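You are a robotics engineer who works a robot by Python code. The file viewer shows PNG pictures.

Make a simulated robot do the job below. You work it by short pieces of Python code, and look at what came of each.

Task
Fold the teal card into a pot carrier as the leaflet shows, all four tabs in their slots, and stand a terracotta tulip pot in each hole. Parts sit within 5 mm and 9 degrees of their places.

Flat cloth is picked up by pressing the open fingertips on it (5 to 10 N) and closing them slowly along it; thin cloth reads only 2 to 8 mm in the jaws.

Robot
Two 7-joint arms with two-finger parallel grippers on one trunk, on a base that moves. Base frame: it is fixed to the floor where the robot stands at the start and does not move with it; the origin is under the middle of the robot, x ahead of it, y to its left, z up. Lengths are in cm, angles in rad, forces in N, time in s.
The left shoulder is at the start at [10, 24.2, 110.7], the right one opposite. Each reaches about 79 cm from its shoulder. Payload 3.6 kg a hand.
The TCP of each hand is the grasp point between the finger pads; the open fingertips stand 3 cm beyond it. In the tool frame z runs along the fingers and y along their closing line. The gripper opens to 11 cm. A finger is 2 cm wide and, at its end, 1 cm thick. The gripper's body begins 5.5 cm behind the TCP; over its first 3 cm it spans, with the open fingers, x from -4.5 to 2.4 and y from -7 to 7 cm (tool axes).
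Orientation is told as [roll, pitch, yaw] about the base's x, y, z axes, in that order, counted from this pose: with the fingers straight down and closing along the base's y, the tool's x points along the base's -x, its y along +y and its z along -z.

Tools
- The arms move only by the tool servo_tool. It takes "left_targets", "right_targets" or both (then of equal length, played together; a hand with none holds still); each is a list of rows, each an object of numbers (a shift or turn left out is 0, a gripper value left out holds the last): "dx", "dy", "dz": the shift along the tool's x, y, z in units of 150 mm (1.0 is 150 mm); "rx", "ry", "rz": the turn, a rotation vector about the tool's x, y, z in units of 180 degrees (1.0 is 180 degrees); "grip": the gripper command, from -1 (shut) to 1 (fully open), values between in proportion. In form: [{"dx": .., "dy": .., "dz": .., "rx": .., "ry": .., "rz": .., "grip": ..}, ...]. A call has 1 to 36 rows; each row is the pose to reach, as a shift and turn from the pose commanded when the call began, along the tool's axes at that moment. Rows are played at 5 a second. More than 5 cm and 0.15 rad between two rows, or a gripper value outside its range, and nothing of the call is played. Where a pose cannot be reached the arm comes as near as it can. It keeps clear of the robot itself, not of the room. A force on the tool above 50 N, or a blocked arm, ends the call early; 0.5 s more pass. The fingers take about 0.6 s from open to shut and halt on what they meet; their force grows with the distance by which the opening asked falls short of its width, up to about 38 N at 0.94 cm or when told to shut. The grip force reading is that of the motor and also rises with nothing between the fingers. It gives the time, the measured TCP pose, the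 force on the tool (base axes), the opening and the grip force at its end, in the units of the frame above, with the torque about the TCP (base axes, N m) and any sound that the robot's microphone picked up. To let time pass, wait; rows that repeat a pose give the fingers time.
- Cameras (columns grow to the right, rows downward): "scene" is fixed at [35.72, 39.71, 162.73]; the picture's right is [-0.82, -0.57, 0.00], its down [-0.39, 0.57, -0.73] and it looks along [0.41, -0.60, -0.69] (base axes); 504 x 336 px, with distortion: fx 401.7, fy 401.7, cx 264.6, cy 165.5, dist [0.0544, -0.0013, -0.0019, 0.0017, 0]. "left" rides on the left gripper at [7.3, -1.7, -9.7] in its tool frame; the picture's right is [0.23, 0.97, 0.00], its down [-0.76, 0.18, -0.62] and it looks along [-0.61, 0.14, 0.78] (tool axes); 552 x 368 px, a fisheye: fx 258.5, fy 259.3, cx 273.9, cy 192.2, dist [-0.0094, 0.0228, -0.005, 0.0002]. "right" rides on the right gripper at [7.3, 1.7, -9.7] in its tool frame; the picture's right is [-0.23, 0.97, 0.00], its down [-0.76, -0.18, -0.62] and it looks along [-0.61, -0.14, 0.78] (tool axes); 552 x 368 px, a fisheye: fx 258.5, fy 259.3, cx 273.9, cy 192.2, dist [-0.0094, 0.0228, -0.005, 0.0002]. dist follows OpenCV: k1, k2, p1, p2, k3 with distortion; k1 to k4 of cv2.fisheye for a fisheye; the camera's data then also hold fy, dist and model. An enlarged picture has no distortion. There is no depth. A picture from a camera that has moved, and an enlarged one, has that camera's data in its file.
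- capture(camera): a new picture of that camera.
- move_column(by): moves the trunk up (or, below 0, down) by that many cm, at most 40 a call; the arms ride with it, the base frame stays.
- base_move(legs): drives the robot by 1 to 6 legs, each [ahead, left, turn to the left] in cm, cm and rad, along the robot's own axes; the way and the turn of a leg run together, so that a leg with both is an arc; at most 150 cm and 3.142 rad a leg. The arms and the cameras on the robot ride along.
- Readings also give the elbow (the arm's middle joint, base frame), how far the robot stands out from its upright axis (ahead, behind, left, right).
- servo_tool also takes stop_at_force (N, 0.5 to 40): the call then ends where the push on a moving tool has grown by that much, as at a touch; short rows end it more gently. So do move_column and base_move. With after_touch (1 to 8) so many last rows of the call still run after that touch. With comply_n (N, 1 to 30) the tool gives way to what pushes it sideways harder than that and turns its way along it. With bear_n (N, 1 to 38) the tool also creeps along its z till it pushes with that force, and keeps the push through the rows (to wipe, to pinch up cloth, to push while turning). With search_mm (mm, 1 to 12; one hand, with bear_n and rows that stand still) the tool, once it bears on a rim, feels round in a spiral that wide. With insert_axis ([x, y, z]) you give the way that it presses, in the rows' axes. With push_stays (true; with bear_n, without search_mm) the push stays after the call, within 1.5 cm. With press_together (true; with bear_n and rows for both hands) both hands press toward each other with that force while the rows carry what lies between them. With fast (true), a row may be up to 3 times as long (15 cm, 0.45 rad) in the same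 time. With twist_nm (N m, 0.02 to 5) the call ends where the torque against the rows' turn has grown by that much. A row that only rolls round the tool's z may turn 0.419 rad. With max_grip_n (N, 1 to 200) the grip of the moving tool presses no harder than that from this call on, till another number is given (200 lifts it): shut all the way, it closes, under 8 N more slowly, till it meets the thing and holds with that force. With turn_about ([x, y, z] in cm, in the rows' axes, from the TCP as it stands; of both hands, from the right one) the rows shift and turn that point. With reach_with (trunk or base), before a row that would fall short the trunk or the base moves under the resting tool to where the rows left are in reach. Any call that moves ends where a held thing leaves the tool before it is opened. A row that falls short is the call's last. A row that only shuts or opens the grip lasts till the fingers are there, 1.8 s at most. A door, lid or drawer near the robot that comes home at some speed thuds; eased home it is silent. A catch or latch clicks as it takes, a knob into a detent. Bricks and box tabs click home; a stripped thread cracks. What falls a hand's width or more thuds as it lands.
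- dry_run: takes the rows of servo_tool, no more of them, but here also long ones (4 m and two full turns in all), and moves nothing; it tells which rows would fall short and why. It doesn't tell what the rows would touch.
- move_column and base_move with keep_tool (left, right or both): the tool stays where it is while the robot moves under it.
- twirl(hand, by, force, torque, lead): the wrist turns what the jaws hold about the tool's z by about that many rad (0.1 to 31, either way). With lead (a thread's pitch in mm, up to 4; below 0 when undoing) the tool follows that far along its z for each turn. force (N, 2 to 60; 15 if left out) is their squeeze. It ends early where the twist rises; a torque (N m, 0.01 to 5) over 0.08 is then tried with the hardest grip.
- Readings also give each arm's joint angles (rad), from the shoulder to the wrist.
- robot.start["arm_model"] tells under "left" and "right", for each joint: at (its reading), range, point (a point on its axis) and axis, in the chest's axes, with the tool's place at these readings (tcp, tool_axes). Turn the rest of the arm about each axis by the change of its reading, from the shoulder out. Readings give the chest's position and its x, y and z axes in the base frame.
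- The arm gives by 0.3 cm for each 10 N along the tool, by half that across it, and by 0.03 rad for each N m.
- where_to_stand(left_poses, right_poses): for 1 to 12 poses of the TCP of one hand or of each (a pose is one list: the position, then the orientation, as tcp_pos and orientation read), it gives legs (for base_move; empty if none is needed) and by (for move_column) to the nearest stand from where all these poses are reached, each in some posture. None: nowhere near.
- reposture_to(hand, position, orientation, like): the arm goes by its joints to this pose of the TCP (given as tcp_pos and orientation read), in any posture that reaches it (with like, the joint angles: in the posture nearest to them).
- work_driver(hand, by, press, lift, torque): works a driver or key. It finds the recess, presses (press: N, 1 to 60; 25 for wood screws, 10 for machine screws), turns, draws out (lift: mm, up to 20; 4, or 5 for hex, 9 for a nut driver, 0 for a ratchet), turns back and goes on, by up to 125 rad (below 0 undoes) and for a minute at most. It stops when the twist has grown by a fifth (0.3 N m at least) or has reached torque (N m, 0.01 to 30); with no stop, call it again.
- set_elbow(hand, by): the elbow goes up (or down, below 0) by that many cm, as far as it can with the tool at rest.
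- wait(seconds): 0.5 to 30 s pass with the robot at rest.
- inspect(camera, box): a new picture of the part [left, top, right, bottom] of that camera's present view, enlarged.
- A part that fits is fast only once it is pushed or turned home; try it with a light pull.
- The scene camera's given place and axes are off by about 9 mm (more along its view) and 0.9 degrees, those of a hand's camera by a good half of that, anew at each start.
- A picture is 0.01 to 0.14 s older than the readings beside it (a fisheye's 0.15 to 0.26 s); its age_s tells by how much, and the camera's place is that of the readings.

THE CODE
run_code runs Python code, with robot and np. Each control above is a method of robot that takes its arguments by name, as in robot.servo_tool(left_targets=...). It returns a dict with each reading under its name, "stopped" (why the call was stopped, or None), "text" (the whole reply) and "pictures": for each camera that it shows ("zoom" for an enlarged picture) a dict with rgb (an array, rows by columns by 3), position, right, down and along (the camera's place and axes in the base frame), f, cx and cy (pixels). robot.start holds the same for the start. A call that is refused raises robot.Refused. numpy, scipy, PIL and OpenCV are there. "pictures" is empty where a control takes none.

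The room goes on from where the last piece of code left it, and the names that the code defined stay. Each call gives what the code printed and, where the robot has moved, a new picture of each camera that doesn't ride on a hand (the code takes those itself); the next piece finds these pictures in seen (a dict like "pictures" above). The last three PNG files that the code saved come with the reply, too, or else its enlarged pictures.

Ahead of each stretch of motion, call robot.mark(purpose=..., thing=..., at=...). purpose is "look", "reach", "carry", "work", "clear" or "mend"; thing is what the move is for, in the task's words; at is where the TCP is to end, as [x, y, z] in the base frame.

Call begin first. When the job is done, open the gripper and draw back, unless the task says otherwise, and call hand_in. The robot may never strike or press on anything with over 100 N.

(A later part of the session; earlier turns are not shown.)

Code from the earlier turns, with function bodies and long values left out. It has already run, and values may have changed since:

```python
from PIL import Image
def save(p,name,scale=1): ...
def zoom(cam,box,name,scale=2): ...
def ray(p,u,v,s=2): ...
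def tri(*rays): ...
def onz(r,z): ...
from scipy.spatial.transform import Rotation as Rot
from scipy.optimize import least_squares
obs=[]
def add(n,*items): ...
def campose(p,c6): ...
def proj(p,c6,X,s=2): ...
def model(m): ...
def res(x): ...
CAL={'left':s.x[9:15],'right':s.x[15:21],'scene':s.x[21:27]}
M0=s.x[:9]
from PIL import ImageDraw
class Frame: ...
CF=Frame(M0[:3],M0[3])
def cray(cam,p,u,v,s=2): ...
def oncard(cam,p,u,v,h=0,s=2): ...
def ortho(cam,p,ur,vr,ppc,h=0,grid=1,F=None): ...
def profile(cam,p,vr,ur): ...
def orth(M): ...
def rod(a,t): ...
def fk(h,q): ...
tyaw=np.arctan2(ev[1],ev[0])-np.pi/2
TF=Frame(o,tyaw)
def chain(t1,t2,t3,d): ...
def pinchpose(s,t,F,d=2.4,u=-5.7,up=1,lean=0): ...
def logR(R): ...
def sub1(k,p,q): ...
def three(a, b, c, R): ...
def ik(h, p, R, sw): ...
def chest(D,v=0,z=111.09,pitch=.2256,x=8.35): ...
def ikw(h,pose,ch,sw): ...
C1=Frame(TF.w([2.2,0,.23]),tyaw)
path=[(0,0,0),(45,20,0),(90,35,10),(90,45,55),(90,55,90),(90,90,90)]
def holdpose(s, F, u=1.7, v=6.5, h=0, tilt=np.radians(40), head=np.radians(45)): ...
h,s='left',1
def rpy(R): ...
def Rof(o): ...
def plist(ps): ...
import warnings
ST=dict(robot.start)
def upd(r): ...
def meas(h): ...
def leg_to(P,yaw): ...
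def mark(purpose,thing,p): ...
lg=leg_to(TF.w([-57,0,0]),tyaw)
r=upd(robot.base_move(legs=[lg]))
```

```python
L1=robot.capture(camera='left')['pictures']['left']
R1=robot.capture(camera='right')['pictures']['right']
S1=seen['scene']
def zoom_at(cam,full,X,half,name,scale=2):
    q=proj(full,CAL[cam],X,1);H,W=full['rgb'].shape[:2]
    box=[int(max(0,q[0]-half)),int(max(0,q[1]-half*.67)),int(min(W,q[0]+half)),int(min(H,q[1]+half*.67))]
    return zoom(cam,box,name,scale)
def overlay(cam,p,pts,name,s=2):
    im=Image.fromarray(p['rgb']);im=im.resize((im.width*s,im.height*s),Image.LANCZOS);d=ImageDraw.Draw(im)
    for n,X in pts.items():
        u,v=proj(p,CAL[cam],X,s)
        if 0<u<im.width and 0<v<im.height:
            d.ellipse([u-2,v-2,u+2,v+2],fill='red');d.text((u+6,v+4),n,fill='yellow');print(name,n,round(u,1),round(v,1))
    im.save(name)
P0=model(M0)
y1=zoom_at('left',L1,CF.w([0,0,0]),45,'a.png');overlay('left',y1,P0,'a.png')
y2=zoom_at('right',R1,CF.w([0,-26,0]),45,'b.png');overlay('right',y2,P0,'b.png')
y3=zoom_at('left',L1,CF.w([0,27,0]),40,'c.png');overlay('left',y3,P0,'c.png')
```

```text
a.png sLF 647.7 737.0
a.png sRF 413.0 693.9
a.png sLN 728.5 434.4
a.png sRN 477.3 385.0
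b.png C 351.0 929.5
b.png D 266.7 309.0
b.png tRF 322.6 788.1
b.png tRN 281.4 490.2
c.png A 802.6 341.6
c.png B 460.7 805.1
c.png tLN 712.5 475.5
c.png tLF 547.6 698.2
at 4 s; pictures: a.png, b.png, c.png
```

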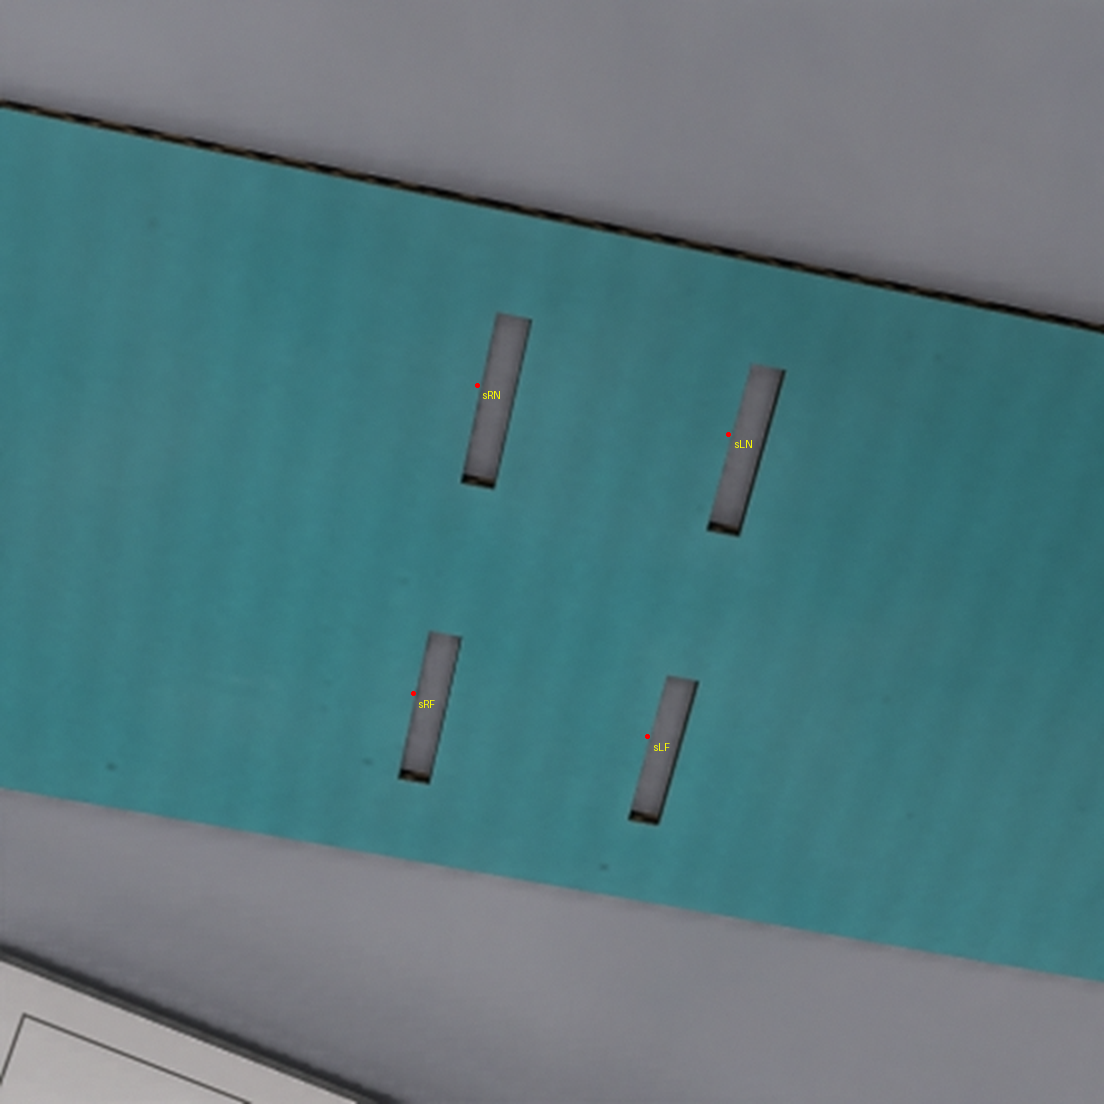

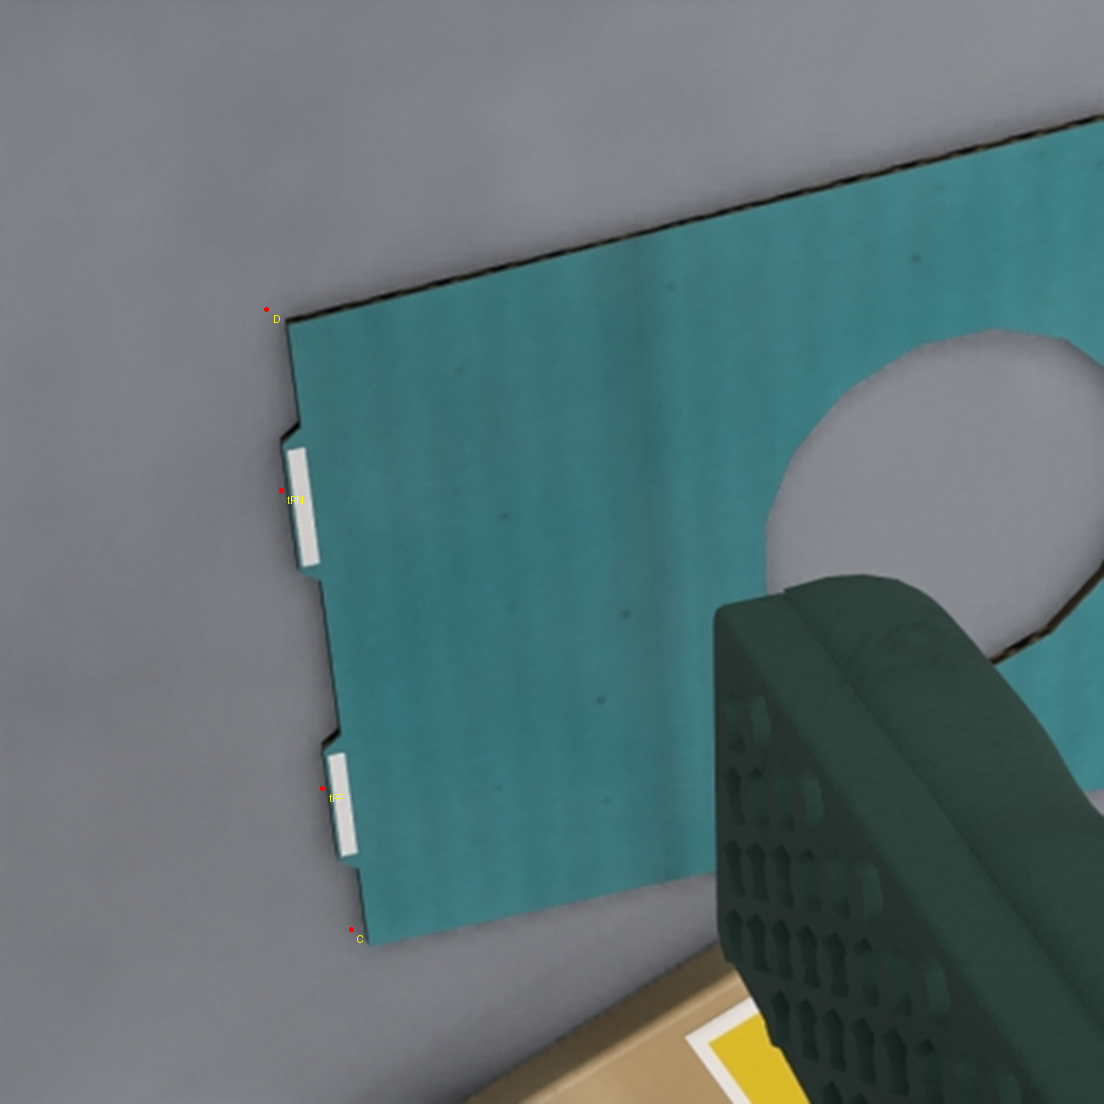

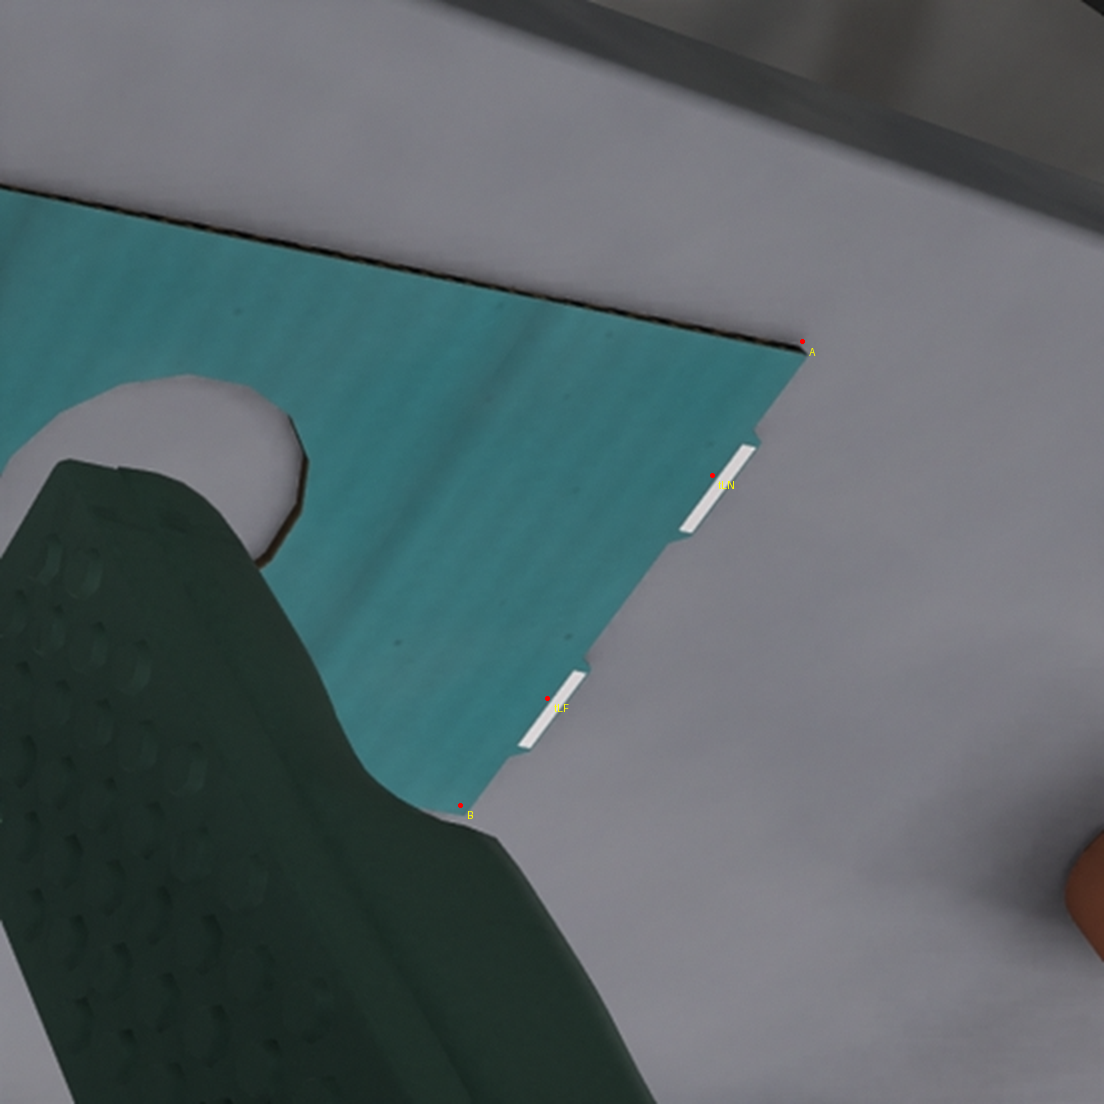

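```python
y4=zoom_at('left',L1,CF.w([0,-27,0]),40,'a.png');overlay('left',y4,P0,'a.png')
y5=zoom_at('right',R1,CF.w([0,0,0]),40,'b.png');overlay('right',y5,P0,'b.png')
y6=zoom_at('scene',S1,CF.w([0,-12,0]),48,'c.png');overlay('scene',y6,P0,'c.png')
```

```text
a.png C 562.1 829.5
a.png D 421.1 275.4
a.png tRF 521.5 701.1
a.png tRN 453.1 434.7
b.png sLF 495.4 697.1
b.png sRF 339.3 732.2
b.png sLN 574.8 477.9
b.png sRN 404.6 519.1
c.png C 425.8 13.6
c.png D 735.3 48.0
c.png sLF 348.0 614.5
c.png sRF 368.5 537.2
c.png sLN 524.6 637.7
c.png sRN 541.6 559.5
c.png tRF 505.8 20.1
c.png tRN 655.1 36.7
at 4 s; pictures: a.png, b.png, c.png
```

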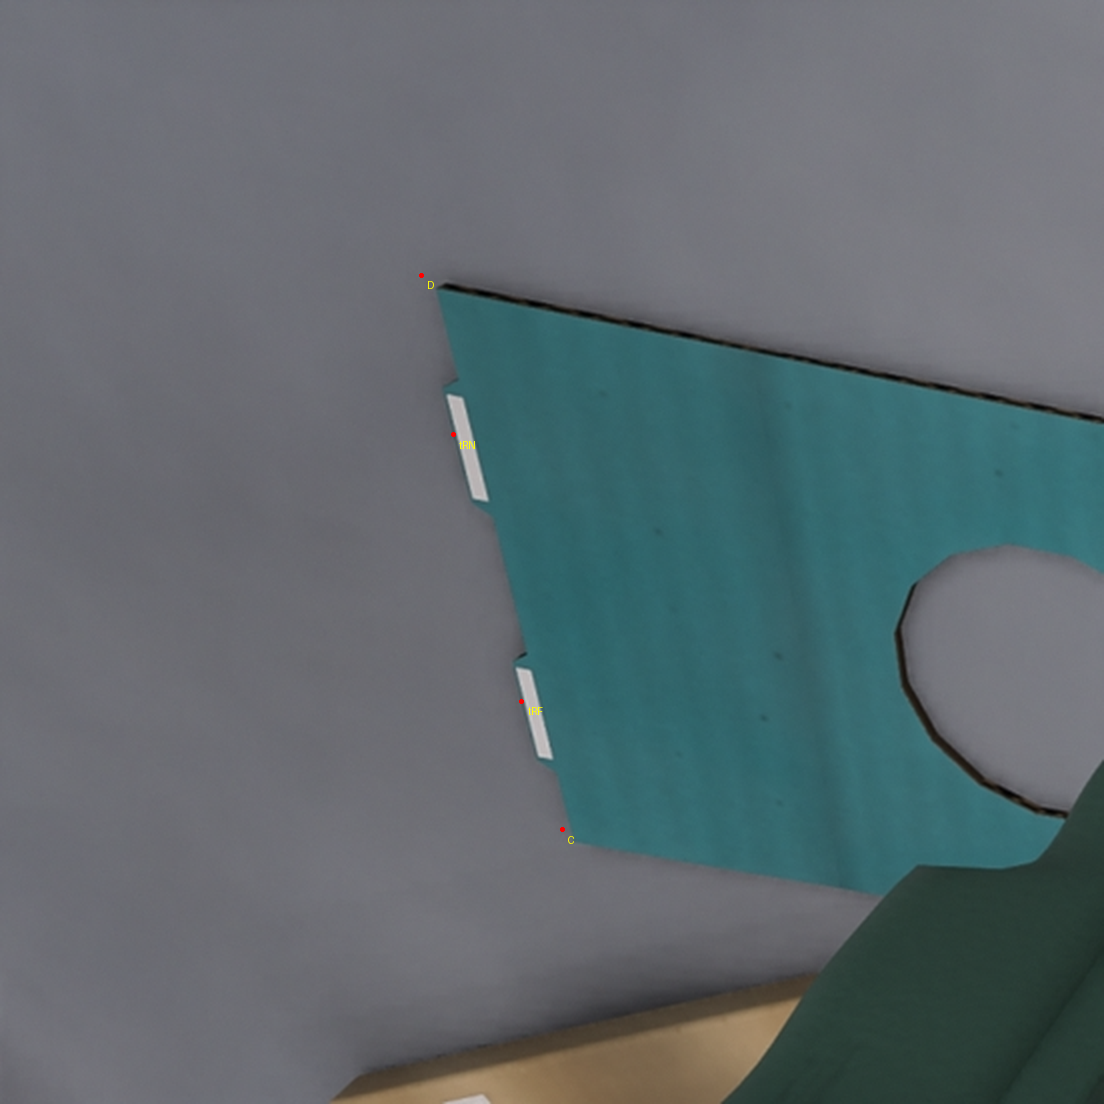

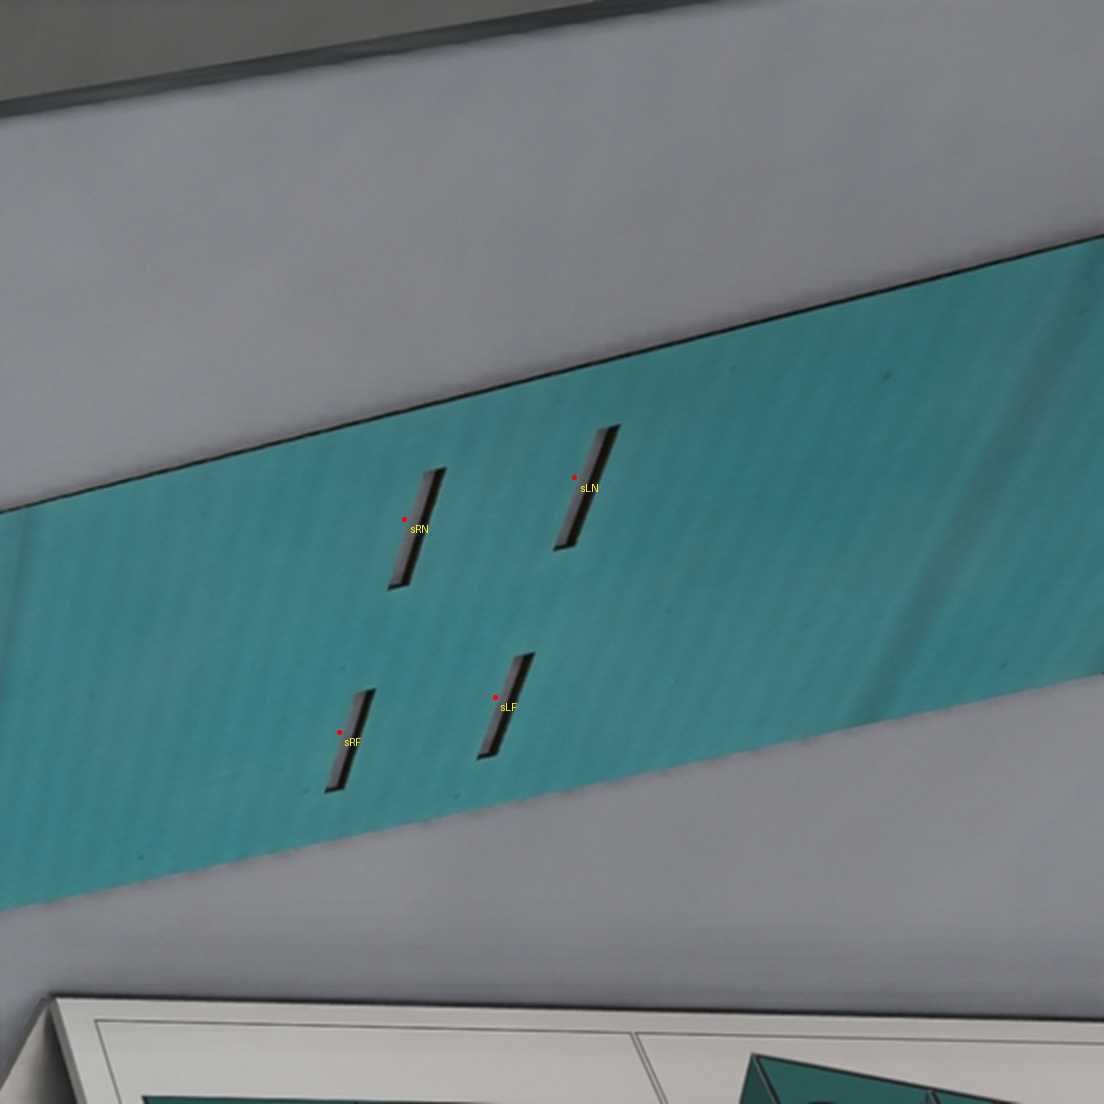

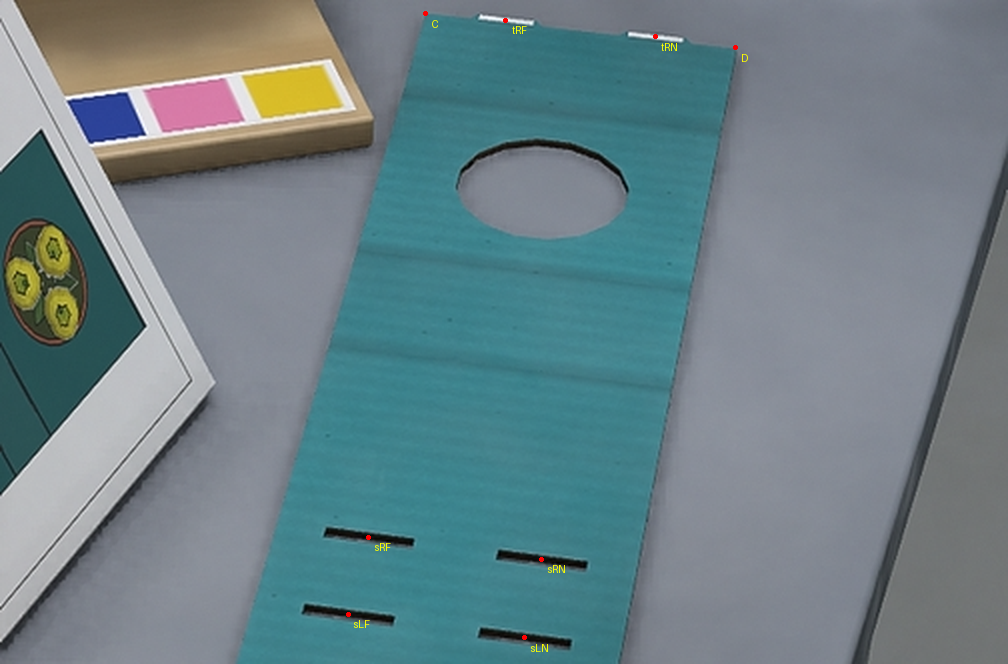

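```python
add('sRN',('left',y1,496,403),('right',y5,416,530),('scene',y6,542,559.5))
add('sLN',('left',y1,745.5,452.5),('right',y5,586,489),('scene',y6,525,638))
add('sRF',('left',y1,429.5,709.5),('right',y5,349.5,741.5))
add('sLF',('left',y1,663,752.5),('right',y5,505.5,707))
add('D',('right',y2,289,324),('left',y4,436,289),('scene',y6,735.5,48))
add('C',('right',y2,370,944),('left',y4,574,842))
add('tRN',('right',y2,303,508),('left',y4,467.5,448.5))
add('tRF',('right',y2,342.5,805),('left',y4,534.5,714))
add('A',('left',y3,809,356));add('B',('left',y3,467,816))
add('tLN',('left',y3,717.5,489));add('tLF',('left',y3,552,710))
def key(p): return tuple(np.round(p['position'],2))
def fit():
    keys=sorted({key(p) for n,c,p,u,v in obs if c!='scene'})
    def res(x):
        P=model(x[:9]);c={'left':x[9:15],'right':x[15:21],'scene':x[21:27]};e=x[27:].reshape(-1,6)
        r=[]
        for n,cam,p,u,v in obs:
            c6=c[cam]+(e[keys.index(key(p))] if cam!='scene' else 0)
            r+=list((proj(p,c6,P[n]+[0,0,.02*(n[0]=='t')])-[u,v])/1.2)
        for cam,k in(('left',.55),('right',.55),('scene',1)):
            r+=list(c[cam][:3]/(np.array([.5,.5,.8])*k))+list(c[cam][3:]/(0.0095*k))
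        r+=list((e/[.03,.03,.03,.001,.001,.001]).ravel())
        return np.array(r)
    s=least_squares(res,np.r_[M0,CAL['left'],CAL['right'],CAL['scene'],np.zeros(6*len(keys))])
    np.set_printoptions(precision=3)
    print(s.x[:9]);print(s.x[9:].reshape(-1,6));print('max res',abs(s.fun).max(),'rms',s.fun.std())
    print(np.sqrt(np.diag(np.linalg.inv(s.jac.T@s.jac)))[:21])
    return s.x
x=fit();M0=x[:9];CAL={'left':x[9:15],'right':x[15:21],'scene':x[21:27]};CF=Frame(M0[:3],M0[3])
# card thickness from its near edge in y1
o,d=cray('left',y1,550,212);o=CF.l(o);d=d@CF.R;print('edge low',o+d*(-M0[5]-o[0])/d[0])
o,d=cray('left',y1,550,221);o=CF.l(o);d=d@CF.R;print('edge top',o+d*(-M0[5]-o[0])/d[0])
print(oncard('left',y3,590,0,h=-.23),oncard('left',y3,430,0,h=-.23),oncard('left',y3,1103,243,h=-.23),oncard('right',y5,0,119,h=-.23),oncard('right',y5,700,0,h=-.23))
```

```text
[ 80.42  -37.781  86.38    0.408  28.951   5.157   2.486   1.721  29.084]
[[-0.395 -0.193 -0.171  0.001 -0.006 -0.008]
 [ 0.487  0.1   -0.346 -0.     0.004 -0.001]
 [ 0.074  0.569 -0.291 -0.003  0.003 -0.004]
 [ 0.016  0.008 -0.015 -0.    -0.002 -0.   ]
 [-0.008  0.028 -0.009 -0.001 -0.     0.   ]
 [-0.02  -0.01   0.014  0.     0.001 -0.   ]
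 [ 0.014 -0.026  0.008  0.001  0.    -0.   ]]
max res 1.8982891627482938 rms 0.6387522566251101
[0.193 0.16  0.242 0.001 0.049 0.011 0.006 0.006 0.049 0.182 0.195 0.271 0.002 0.001 0.001 0.189 0.195 0.276 0.002 0.002 0.002]
edge low [-5.157 -1.554 -0.26 ]
edge top [-5.157 -1.549  0.014]
[-9.874 22.077 -0.23 ] [-9.368 19.744 -0.23 ] [-7.884 32.369 -0.23 ] [-12.808 -12.148  -0.23 ] [-11.449   0.678  -0.23 ]
at 4 s; pictures: none, as the robot has not moved
```

```python
TH=.28;ZT=CF.o[2]-TH
LA,LB,LC,V1=4.96,8.79,4.79,10.41
e1=CF.w([-7.89,32.37,0]);e2=CF.w([-12.83,-12.15,0]);ev=(e1-e2)/np.linalg.norm(e1-e2)
tyaw=np.arctan2(ev[1],ev[0])-np.pi/2
o=e2+ev*((CF.o-e2)@ev);o[2]=ZT
TF=Frame(o,tyaw);C1=Frame(TF.w([2.1,0,TH]),tyaw);print(TF.o,tyaw)
CMD={h:meas(h) for h in('left','right')}
def g_of(op): return float(np.clip(op/5.5-1,-1,1))
def torows(h,poses,ops=None):
    p0,R0=CMD[h];out=[]
    for i,(p,R) in enumerate(poses):
        d=R0.T@(p-p0)/15;w=logR(R0.T@R)/np.pi
        r=dict(dx=d[0],dy=d[1],dz=d[2],rx=w[0],ry=w[1],rz=w[2]);r={k:float(v) for k,v in r.items()}
        if ops is not None:
            op=ops[i] if np.ndim(ops) else ops
            if op is not None: r['grip']=g_of(op)
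        out.append(r)
    return out
def ease(n,k=.6):
    t=np.arange(1,n+1)/n;return (1-k)*t+k*(3*t*t-2*t**3)
def bez(P,t):
    P=[np.array(p,float) for p in P]
    while len(P)>1: P=[(1-t)*a+t*b for a,b in zip(P,P[1:])]
    return P[0]
def way(a,b,n,via=(),k=.6,rs=(0,1)):
    w=logR(a[1].T@b[1])
    return [(bez([a[0],*via,b[0]],t),a[1]@Rot.from_rotvec(w*np.clip((t-rs[0])/(rs[1]-rs[0]),0,1)).as_matrix()) for t in ease(n,k)]
def steps(h,ps):
    q=[CMD[h]]+list(ps)
    return max(np.linalg.norm(a[0]-b[0]) for a,b in zip(q,q[1:])),max(np.linalg.norm(logR(a[1].T@b[1])) for a,b in zip(q,q[1:]))
def dry(**k):
    r=robot.dry_run(**{h+'_targets':torows(h,ps) for h,ps in k.items()});print(r['text']);return r
HT=np.radians(38)
hold0=holdpose(1,CF,u=1.4,v=6.3,h=2.5,head=np.pi/2,tilt=HT)
preR=pinchpose(-1,(0,0,0),C1,u=-10.5)
n=20
wl=way(CMD['left'],hold0,n,via=[hold0[0]+[0,0,10]])
wr=way(CMD['right'],preR,n,via=[preR[0]+TF.R@[-2,0,14]])
print(steps('left',wl),steps('right',wr))
r=dry(left=wl,right=wr);print(r.keys())
```

```text
[ 69.511 -41.13   86.1  ] 0.29777604766228305
(np.float64(2.0440093884998167), np.float64(0.11013117863268866)) (np.float64(2.28182002585043), np.float64(0.1391623450400928))
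every row is in reach
dict_keys(['stopped', 'text', 'every row is in reach', 'pictures'])
at 4 s; pictures: scene
```

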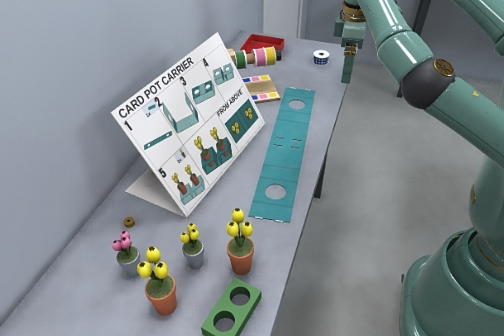

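```python
hold1=holdpose(1,C1,u=1.4,v=6.3,h=0,head=np.pi/2,tilt=HT)
wl2=way(CMD['left'],hold0,8,via=[hold0[0]+[0,0,10]])
wr2=way(CMD['right'],preR,8,via=[preR[0]+TF.R@[-2,0,14]])
fp=[(0,0,0),(15,12,0),(30,22,0),(50,28,3),(70,32,6),(88,35,12),(90,40,35),(90,45,58),(90,52,80),(90,65,90),(90,78,90),(90,90,90)]
wl2+=[hold1]*len(fp);wr2+=[pinchpose(-1,t,C1) for t in fp]
r=dry(left=wl2,right=wr2)
# clearance of the right hand over the table on its way
def handpts(ps,op=4):
    pts=[[x,y,3] for x in(-1,1) for y in(-op/2-1,op/2+1)]+[[x,y,z] for x in(-4.5,2.4) for y in(-7,7) for z in(-5.5,-9)]+[[9.5,y,-9.7] for y in(-4,4)]+[[x,y,-19] for x in(-5,5) for y in(-5,5)]
    return ps[0]+np.array(pts)@ps[1].T
for ps in wr:
    q=TF.l(handpts(ps,6));print(TF.l(ps[0]).round(1),round(np.maximum(-q[:,0],q[:,2]).min(),1))
```

```text
every row is in reach
[  2.6 -36.1  28.8] 25.7
[  1.8 -35.5  27.9] 24.5
[  0.8 -34.8  26.6] 23.1
[ -0.3 -34.   25.2] 21.4
[ -1.4 -33.1  23.7] 19.6
[ -2.6 -32.2  22. ] 17.7
[ -3.7 -31.4  20.2] 15.7
[ -4.7 -30.5  18.3] 13.6
[ -5.7 -29.8  16.4] 11.6
[ -6.5 -29.1  14.5] 9.5
[ -7.2 -28.5  12.6] 7.6
[ -7.7 -27.9  10.8] 6.4
[ -8.1 -27.5   9. ] 6.2
[ -8.4 -27.2   7.2] 6.3
[ -8.6 -26.9   5.6] 6.2
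[ -8.7 -26.8   4.2] 6.1
[ -8.6 -26.7   2.9] 6.0
[ -8.6 -26.6   1.8] 5.5
[ -8.5 -26.6   0.8] 5.3
[ -8.4 -26.6   0.2] 5.4
at 4 s; pictures: scene
```

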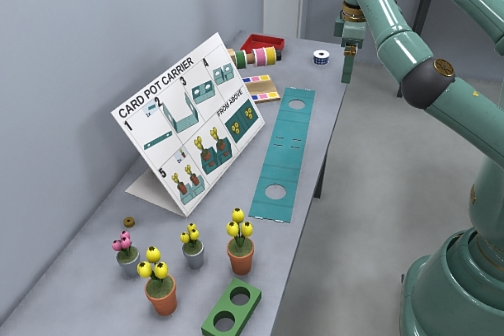

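```python
np.set_printoptions(precision=2)
def report(r,hs=('left','right'),F=None):
    F=F or TF
    print('stopped:',r['stopped'],'t',r.get('time_s'),{k:v for k,v in r.items() if k not in robot.start and k!='pictures'})
    for h in hs:
        p,R=meas(h)
        print(h,'pos',F.l(p),'err',F.R.T@(p-CMD[h][0]),'rot',(F.R.T@logR(R@CMD[h][1].T)*1000).round(),'F',F.R.T@np.array(r[h+'_ft_force']),'M',F.R.T@np.array(r[h+'_moment']),'op',r[h+'_opening'],'gf',r[h+'_grip_force'],'q',r[h+'_joint angles'])
def go(left=None,right=None,lop=None,rop=None,F=None,**kw):
    a={}
    if left is not None: a['left_targets']=torows('left',left,lop)
    if right is not None: a['right_targets']=torows('right',right,rop)
    r=upd(robot.servo_tool(**a,**kw))
    for h,ps in(('left',left),('right',right)):
        if ps is not None: CMD[h]=meas(h) if r['stopped'] else ps[-1]
    report(r,F=F);return r
mark('reach','teal card',hold0[0])
r=go(wl,wr,np.linspace(10.6,4.2,n),np.linspace(10.6,3,n))
print(r['text'])
L2=robot.capture(camera='left')['pictures']['left'];R2=robot.capture(camera='right')['pictures']['right']
P0=model(M0)
overlay('left',L2,P0,'a.png');overlay('right',R2,P0,'b.png')
```

```text
stopped: None t 10.7 {"left joints allow a turn about the tool's z of": [5.585, -0.524], "right joints allow a turn about the tool's z of": [1.745, -6.283]}
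left pos [12.09  7.41  5.71] err [ 0.09 -0.06 -0.05] rot [ 4. -1.  3.] F [-0.35  0.21  0.1 ] M [-0.   -0.01  0.  ] op 4.21 gf 0.0 q [1.656, 0.258, -1.363, 0.756, 2.344, -1.464, 2.491]
right pos [ -8.41 -26.54   0.18] err [-0.01  0.02  0.02] rot [ 0.  3. -1.] F [ 0.27 -0.5   0.2 ] M [-0.01 -0.03 -0.02] op 2.99 gf 0.0 q [-0.171, 0.276, -0.054, 2.253, -0.396, -0.389, 2.375]
time_s: 10.7
left_tcp_pos: [78.89, -30.5, 91.81]
left_orientation: [-0.002, 0.659, 1.981]
left_ft_force: [-0.4, 0.1, 0.1]
left_moment: [0.0, -0.01, 0.0]
left_opening: 4.21
left_grip_force: 0.0
left_joint angles: [1.656, 0.258, -1.363, 0.756, 2.344, -1.464, 2.491]
left_elbow: [45.22, -17.16, 106.77]
right_tcp_pos: [69.26, -68.97, 86.28]
right_orientation: [1.568, 0.0, -1.274]
right_ft_force: [0.4, -0.4, 0.2]
right_moment: [0.0, -0.03, -0.02]
right_opening: 2.99
right_grip_force: 0.0
right_joint angles: [-0.171, 0.276, -0.054, 2.253, -0.396, -0.389, 2.375]
right_elbow: [25.85, -88.23, 81.96]
left joints allow a turn about the tool's z of: [5.585, -0.524]
right joints allow a turn about the tool's z of: [1.745, -6.283]
trunk travel left (down, up): [-22.5, 53.8]
robot x, y, heading: [14.96, -57.6, 0.299]
stands out: [74.3, 31.9, 36.4, 38.6]
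chest position: [22.87, -55.12, 111.15]
chest axes: [[0.931, 0.2887, -0.2235], [-0.2962, 0.9551, 0.0], [0.2134, 0.0662, 0.9747]]
a.png sLF 539.8 219.5
a.png sRF 557.6 136.0
a.png sLN 670.5 251.7
a.png sRN 682.1 169.9
b.png C 544.9 159.3
b.png D 549.0 219.8
b.png tRF 546.2 173.7
b.png tRN 548.2 202.6
at 11 s; pictures: scene, a.png, b.png
```

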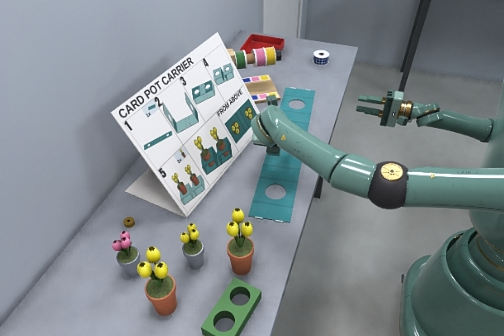

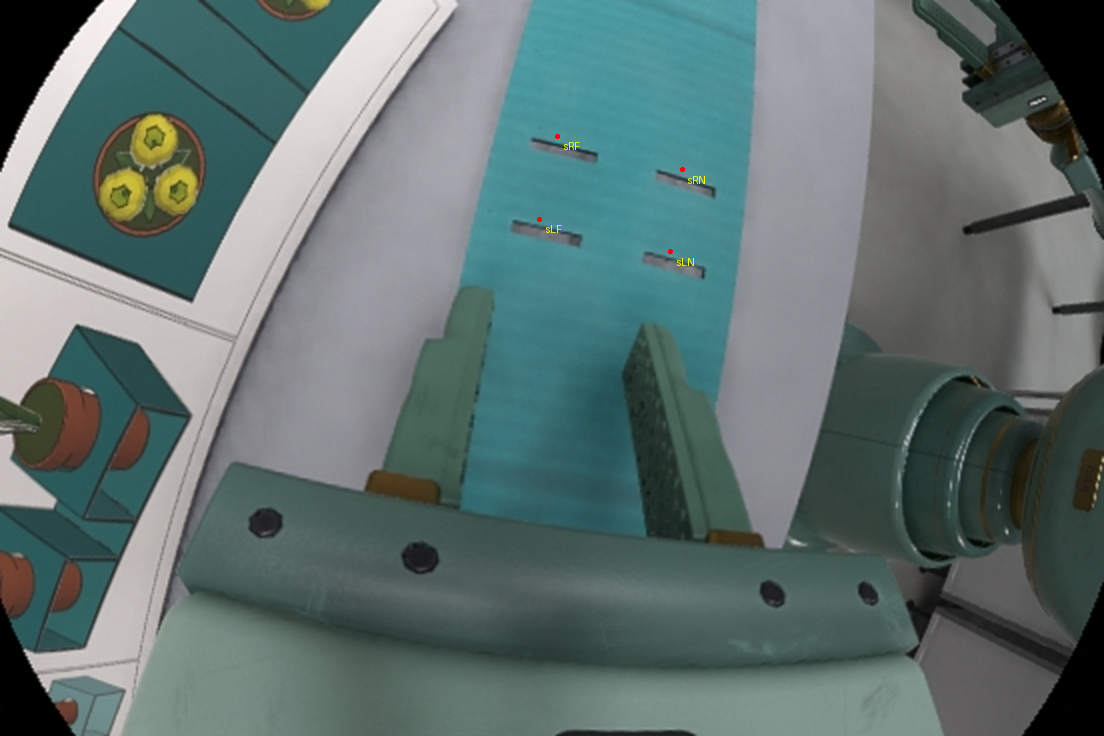

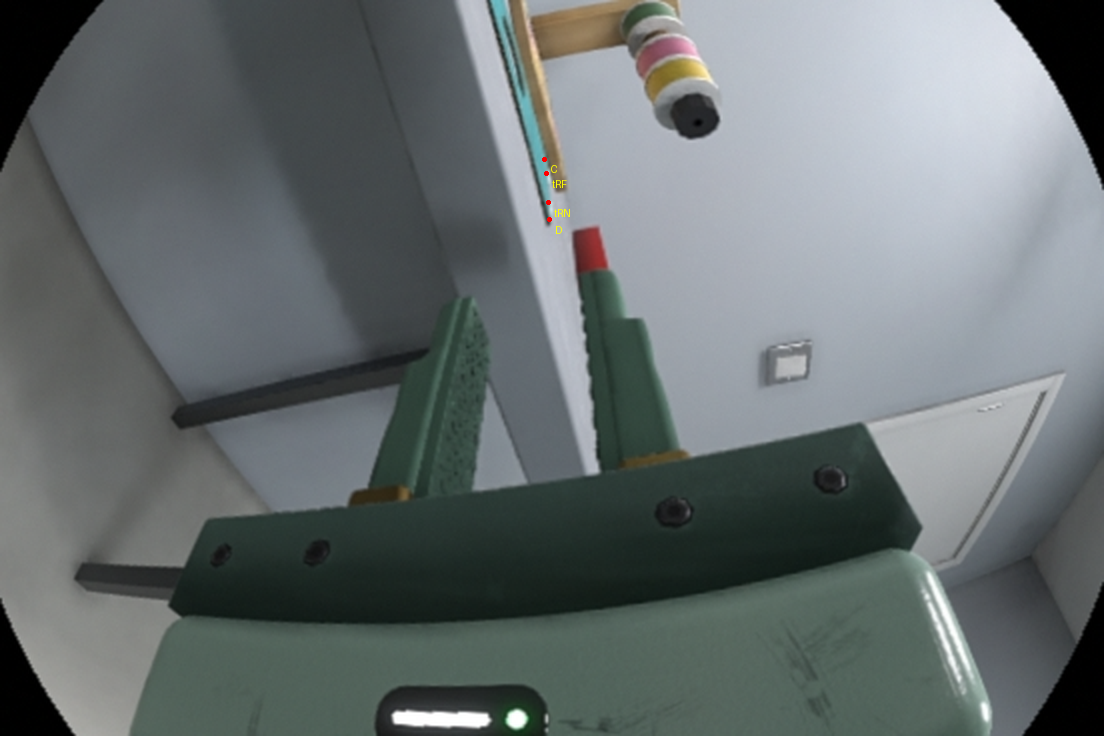

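```python
y7=zoom_at('left',L2,CF.w([0,0.3,0]),62,'a.png');overlay('left',y7,P0,'a.png')
y8=zoom_at('right',R2,CF.w([-3,-29,0]),40,'b.png');overlay('right',y8,P0,'b.png')
y9=zoom('right',[195,120,345,235],'c.png')
def toolw(h,x): p,R=meas(h);return p+R@np.array(x,float)
overlay('right',y9,{f'{x},{y}':toolw('right',[x,y,3]) for x in(-1,1) for y in(-1.5,1.5)},'c.png')
```

```text
a.png sLF 222.4 698.0
a.png sRF 295.8 316.0
a.png sLN 751.0 823.4
a.png sRN 821.5 455.3
b.png C 542.2 243.9
b.png D 569.7 689.6
b.png tRF 551.1 353.6
b.png tRN 564.5 567.1
c.png -1,-1.5 369.7 531.0
c.png -1,1.5 704.6 465.5
c.png 1,-1.5 297.4 332.5
c.png 1,1.5 658.9 255.8
at 11 s; pictures: a.png, b.png, c.png
```

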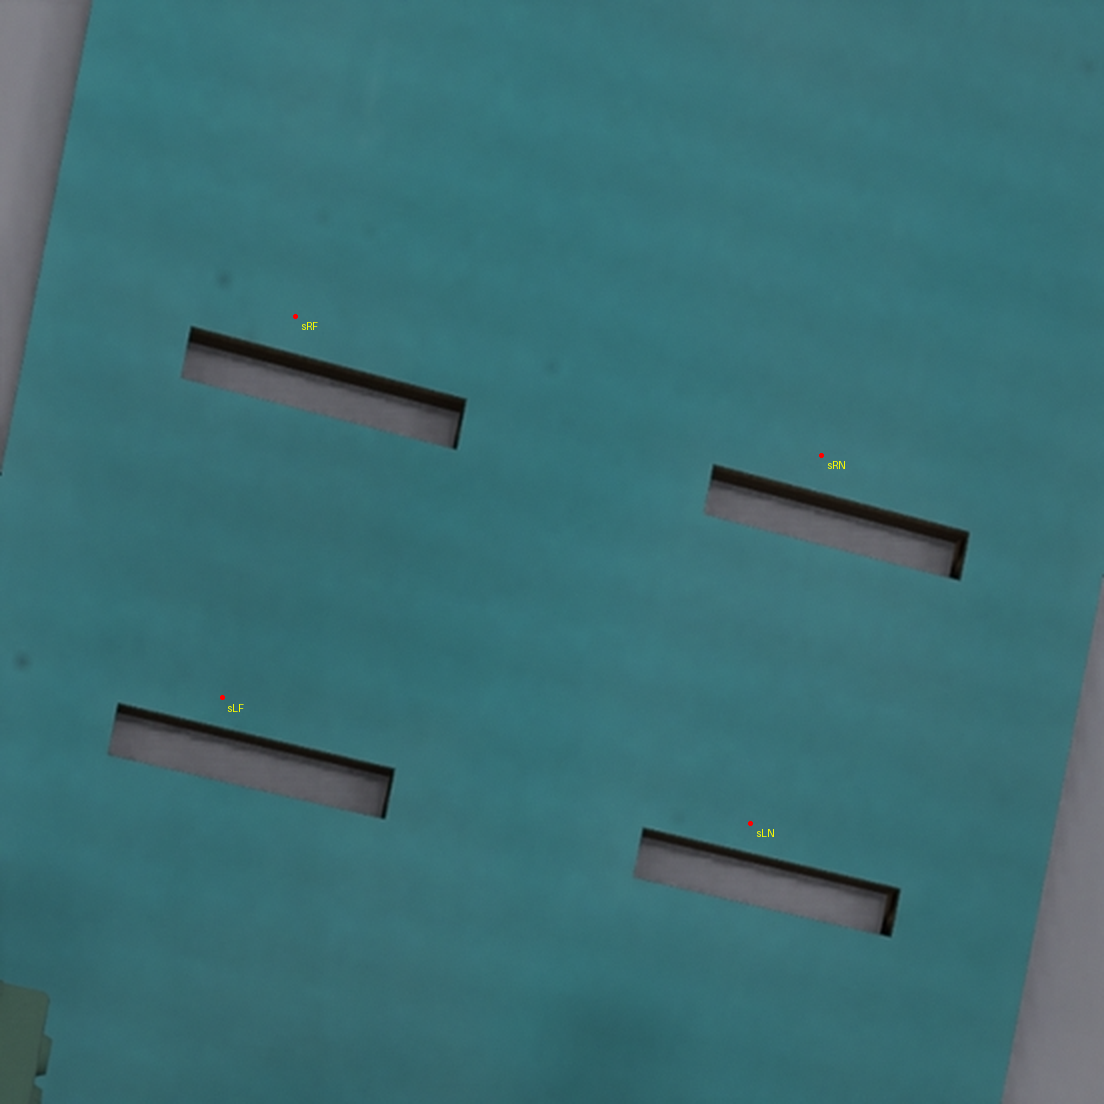

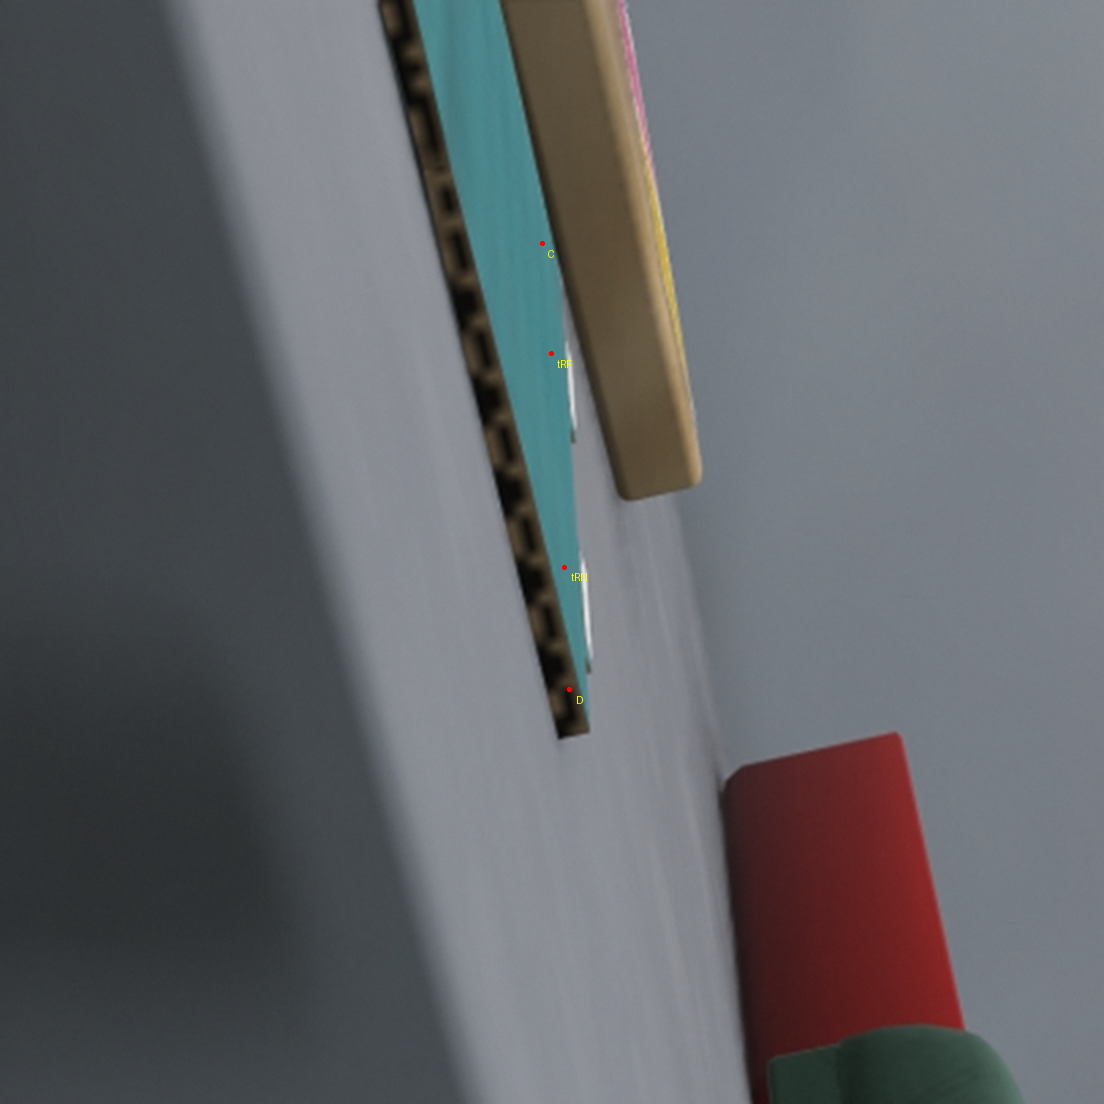

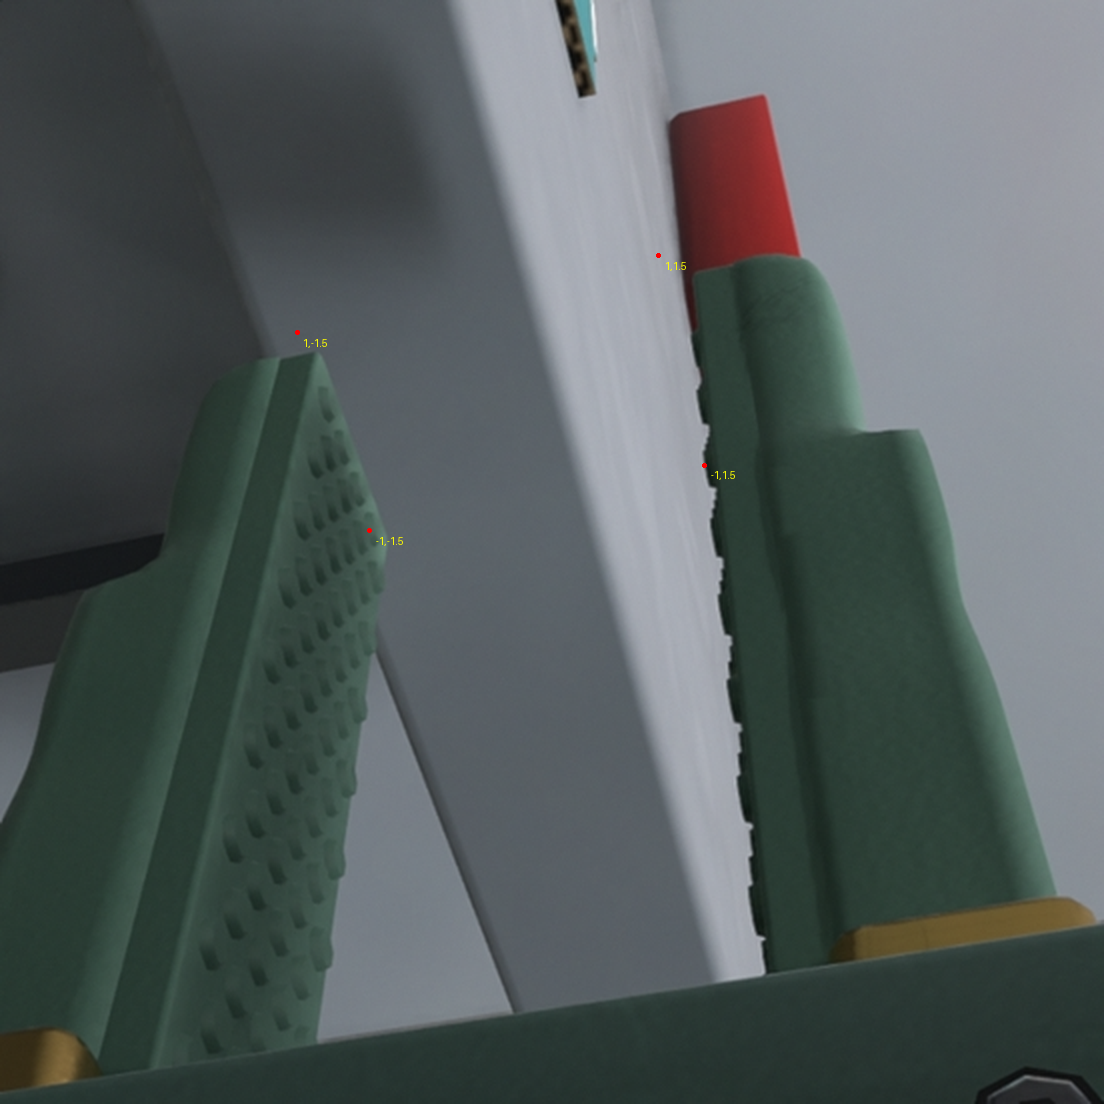

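```python
def mid(*c):
    a,b,c_,d=[np.array([*q,1.]) for q in c];x=np.cross(np.cross(a,c_),np.cross(b,d));return x[0]/x[2],x[1]/x[2]
add('sRF',('left',y7,*mid((191,326),(466,399),(457,450),(181,378))))
add('sRN',('left',y7,*mid((713,464),(969,532),(960,581),(704,514))))
add('sLF',('left',y7,*mid((118,703),(395,768),(385,819),(108,755))))
add('sLN',('left',y7,*mid((643,828),(900,888),(891,937),(634,877))))
add('D',('right',y8,590,731));add('tRN',('right',y8,586.5,608));add('tRF',('right',y8,571.5,386))
x=fit();M0=x[:9];CAL={'left':x[9:15],'right':x[15:21],'scene':x[21:27]};CF=Frame(M0[:3],M0[3])
for xx in(-1,1):
    for yy in(-1.55,1.55): print(xx,yy,proj(y9,CAL['right'],toolw('right',[xx,yy,3])))
def onu(cam,p,u,v,U,F,s=2):
    o,d=cray(cam,p,u,v,s);o=F.l(o);d=d@F.R;return o+d*(U-o[0])/d[0]
print(onu('right',y8,590,731,-M0[5],CF),onu('right',y8,558,739,-M0[5],CF))
print([oncard('left',y7,*q) for q in((191,326),(466,399),(457,450),(181,378))])
print(oncard('left',y3,430,0,h=-.3),oncard('left',y3,1103,243,h=-.3),oncard('right',y5,0,119,h=-.3),oncard('right',y5,700,0,h=-.3))
print(oncard('left',L2,873,20,h=-.3),oncard('left',L2,866,200,h=-.3),oncard('left',L2,824,400,h=-.3))
```

```text
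[ 80.053 -37.87   86.416   0.41   29.013   5.166   2.49    1.723  29.15 ]
[[-0.306 -0.471 -0.548  0.001 -0.005 -0.01 ]
 [ 0.38  -0.041 -0.677  0.     0.004 -0.003]
 [ 0.431  0.672 -0.627 -0.003  0.003 -0.006]
 [ 0.013 -0.001 -0.019  0.    -0.002  0.   ]
 [-0.019  0.009 -0.024 -0.    -0.    -0.   ]
 [-0.001  0.021  0.011 -0.001 -0.    -0.   ]
 [-0.009  0.005  0.046 -0.001  0.001  0.   ]
 [ 0.024 -0.031  0.01   0.001  0.001  0.   ]
 [-0.008 -0.01  -0.03   0.     0.    -0.001]]
max res 2.037343741079667 rms 0.6853658290292777
[0.061 0.037 0.081 0.001 0.023 0.008 0.004 0.004 0.023 0.06  0.071 0.077 0.002 0.001 0.001 0.064 0.069 0.101 0.001 0.001 0.001]
-1 -1.55 [380.918 551.274]
-1 1.55 [720.267 486.12 ]
1 -1.55 [311.506 358.786]
1 1.55 [677.181 282.717]
[ -5.166 -28.941   0.02 ] [ -5.166 -28.949  -0.266]
[array([ 3.753, -1.933,  0.   ]), array([ 1.183, -1.927,  0.   ]), array([ 1.176, -1.454,  0.   ]), array([ 3.754, -1.459,  0.   ])]
[-9.426 19.797 -0.3  ] [-7.94 32.47 -0.3 ] [-12.825 -12.158  -0.3  ] [-11.46    0.713  -0.3  ]
[-13.138 -16.971  -0.3  ] [-11.983  -4.441  -0.3  ] [-10.58    5.443  -0.3  ]
at 11 s; pictures: none, as the robot has not moved
```

```python
TH=.29;ZT=CF.o[2]-TH
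LA,LB,LC,V1=4.98,8.81,4.79,10.43
e1=CF.w([-7.98,32.47,0]);e2=CF.w([-12.87,-12.16,0]);ev=(e1-e2)/np.linalg.norm(e1-e2)
tyaw=np.arctan2(ev[1],ev[0])-np.pi/2
o=e2+ev*((CF.o-e2)@ev);o[2]=ZT
TF=Frame(o,tyaw);C1=Frame(TF.w([2.1,0,TH]),tyaw);print(TF.o,tyaw)
tgt=holdpose(1,CF,u=1.4,v=6.3,h=-.5,head=np.pi/2,tilt=HT)
near=holdpose(1,CF,u=1.4,v=6.3,h=.5,head=np.pi/2,tilt=HT)
mark('reach','teal card',holdpose(1,CF,u=1.4,v=6.3,h=0,head=np.pi/2,tilt=HT)[0])
ps=way(CMD['left'],near,4,k=0)+way(near,tgt,8,k=0)
r=go(left=ps,stop_at_force=5)
print(r['text'])
print(CF.l(toolw('left',[-1,2.6,3])),CF.l(toolw('left',[-1,-2.6,3])))
```

```text
[ 69.098 -41.267  86.126] 0.30068015808070125
stopped: stopped in row 12 (left hand): the force on the tool changed by as much as was asked; the commanded pose now lies on the row's line, as far along as the tool got t 13.7 {"left joints allow a turn about the tool's z of": [5.585, -0.698], 'stopped in row 12 (left hand)': "the force on the tool changed by as much as was asked; the commanded pose now lies on the row's line, as far along as the tool got"}
left pos [12.118  7.369  3.144] err [0. 0. 0.] rot [0. 0. 0.] F [-0.066  0.125  2.6  ] M [-0.044 -0.007  0.02 ] op 4.21 gf 0.3 q [1.607, 0.267, -1.361, 0.78, 2.307, -1.415, 2.464]
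right pos [ -8.159 -26.621   0.224] err [-0.116 -0.095  0.09 ] rot [ 0.  1. -1.] F [-0.646  0.619  0.2  ] M [-0.015 -0.016  0.   ] op 2.99 gf 0.0 q [-0.169, 0.278, -0.054, 2.253, -0.393, -0.391, 2.375]
time_s: 13.7
left_tcp_pos: [78.49, -30.64, 89.27]
left_orientation: [-0.002, 0.659, 1.981]
left_ft_force: [-0.1, 0.1, 2.6]
left_moment: [-0.04, -0.02, 0.02]
left_opening: 4.21
left_grip_force: 0.3
left_joint angles: [1.607, 0.267, -1.361, 0.78, 2.307, -1.415, 2.464]
left_elbow: [45.11, -17.3, 105.74]
right_tcp_pos: [69.19, -69.11, 86.35]
right_orientation: [1.57, 0.0, -1.274]
right_ft_force: [-0.8, 0.4, 0.2]
right_moment: [-0.01, -0.02, 0.0]
right_opening: 2.99
right_grip_force: 0.0
right_joint angles: [-0.169, 0.278, -0.054, 2.253, -0.393, -0.391, 2.375]
right_elbow: [25.85, -88.37, 81.92]
left joints allow a turn about the tool's z of: [5.585, -0.698]
trunk travel left (down, up): [-22.5, 53.8]
robot x, y, heading: [14.96, -57.6, 0.299]
stands out: [73.8, 31.9, 36.7, 38.6]
chest position: [22.85, -55.13, 111.15]
chest axes: [[0.931, 0.2887, -0.2233], [-0.2961, 0.9552, 0.0001], [0.2133, 0.0661, 0.9748]]
stopped in row 12 (left hand): the force on the tool changed by as much as was asked; the commanded pose now lies on the row's line, as far along as the tool got
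[-1.146  6.204 -0.134] [ 4.054  6.212 -0.126]
at 14 s; pictures: scene
```

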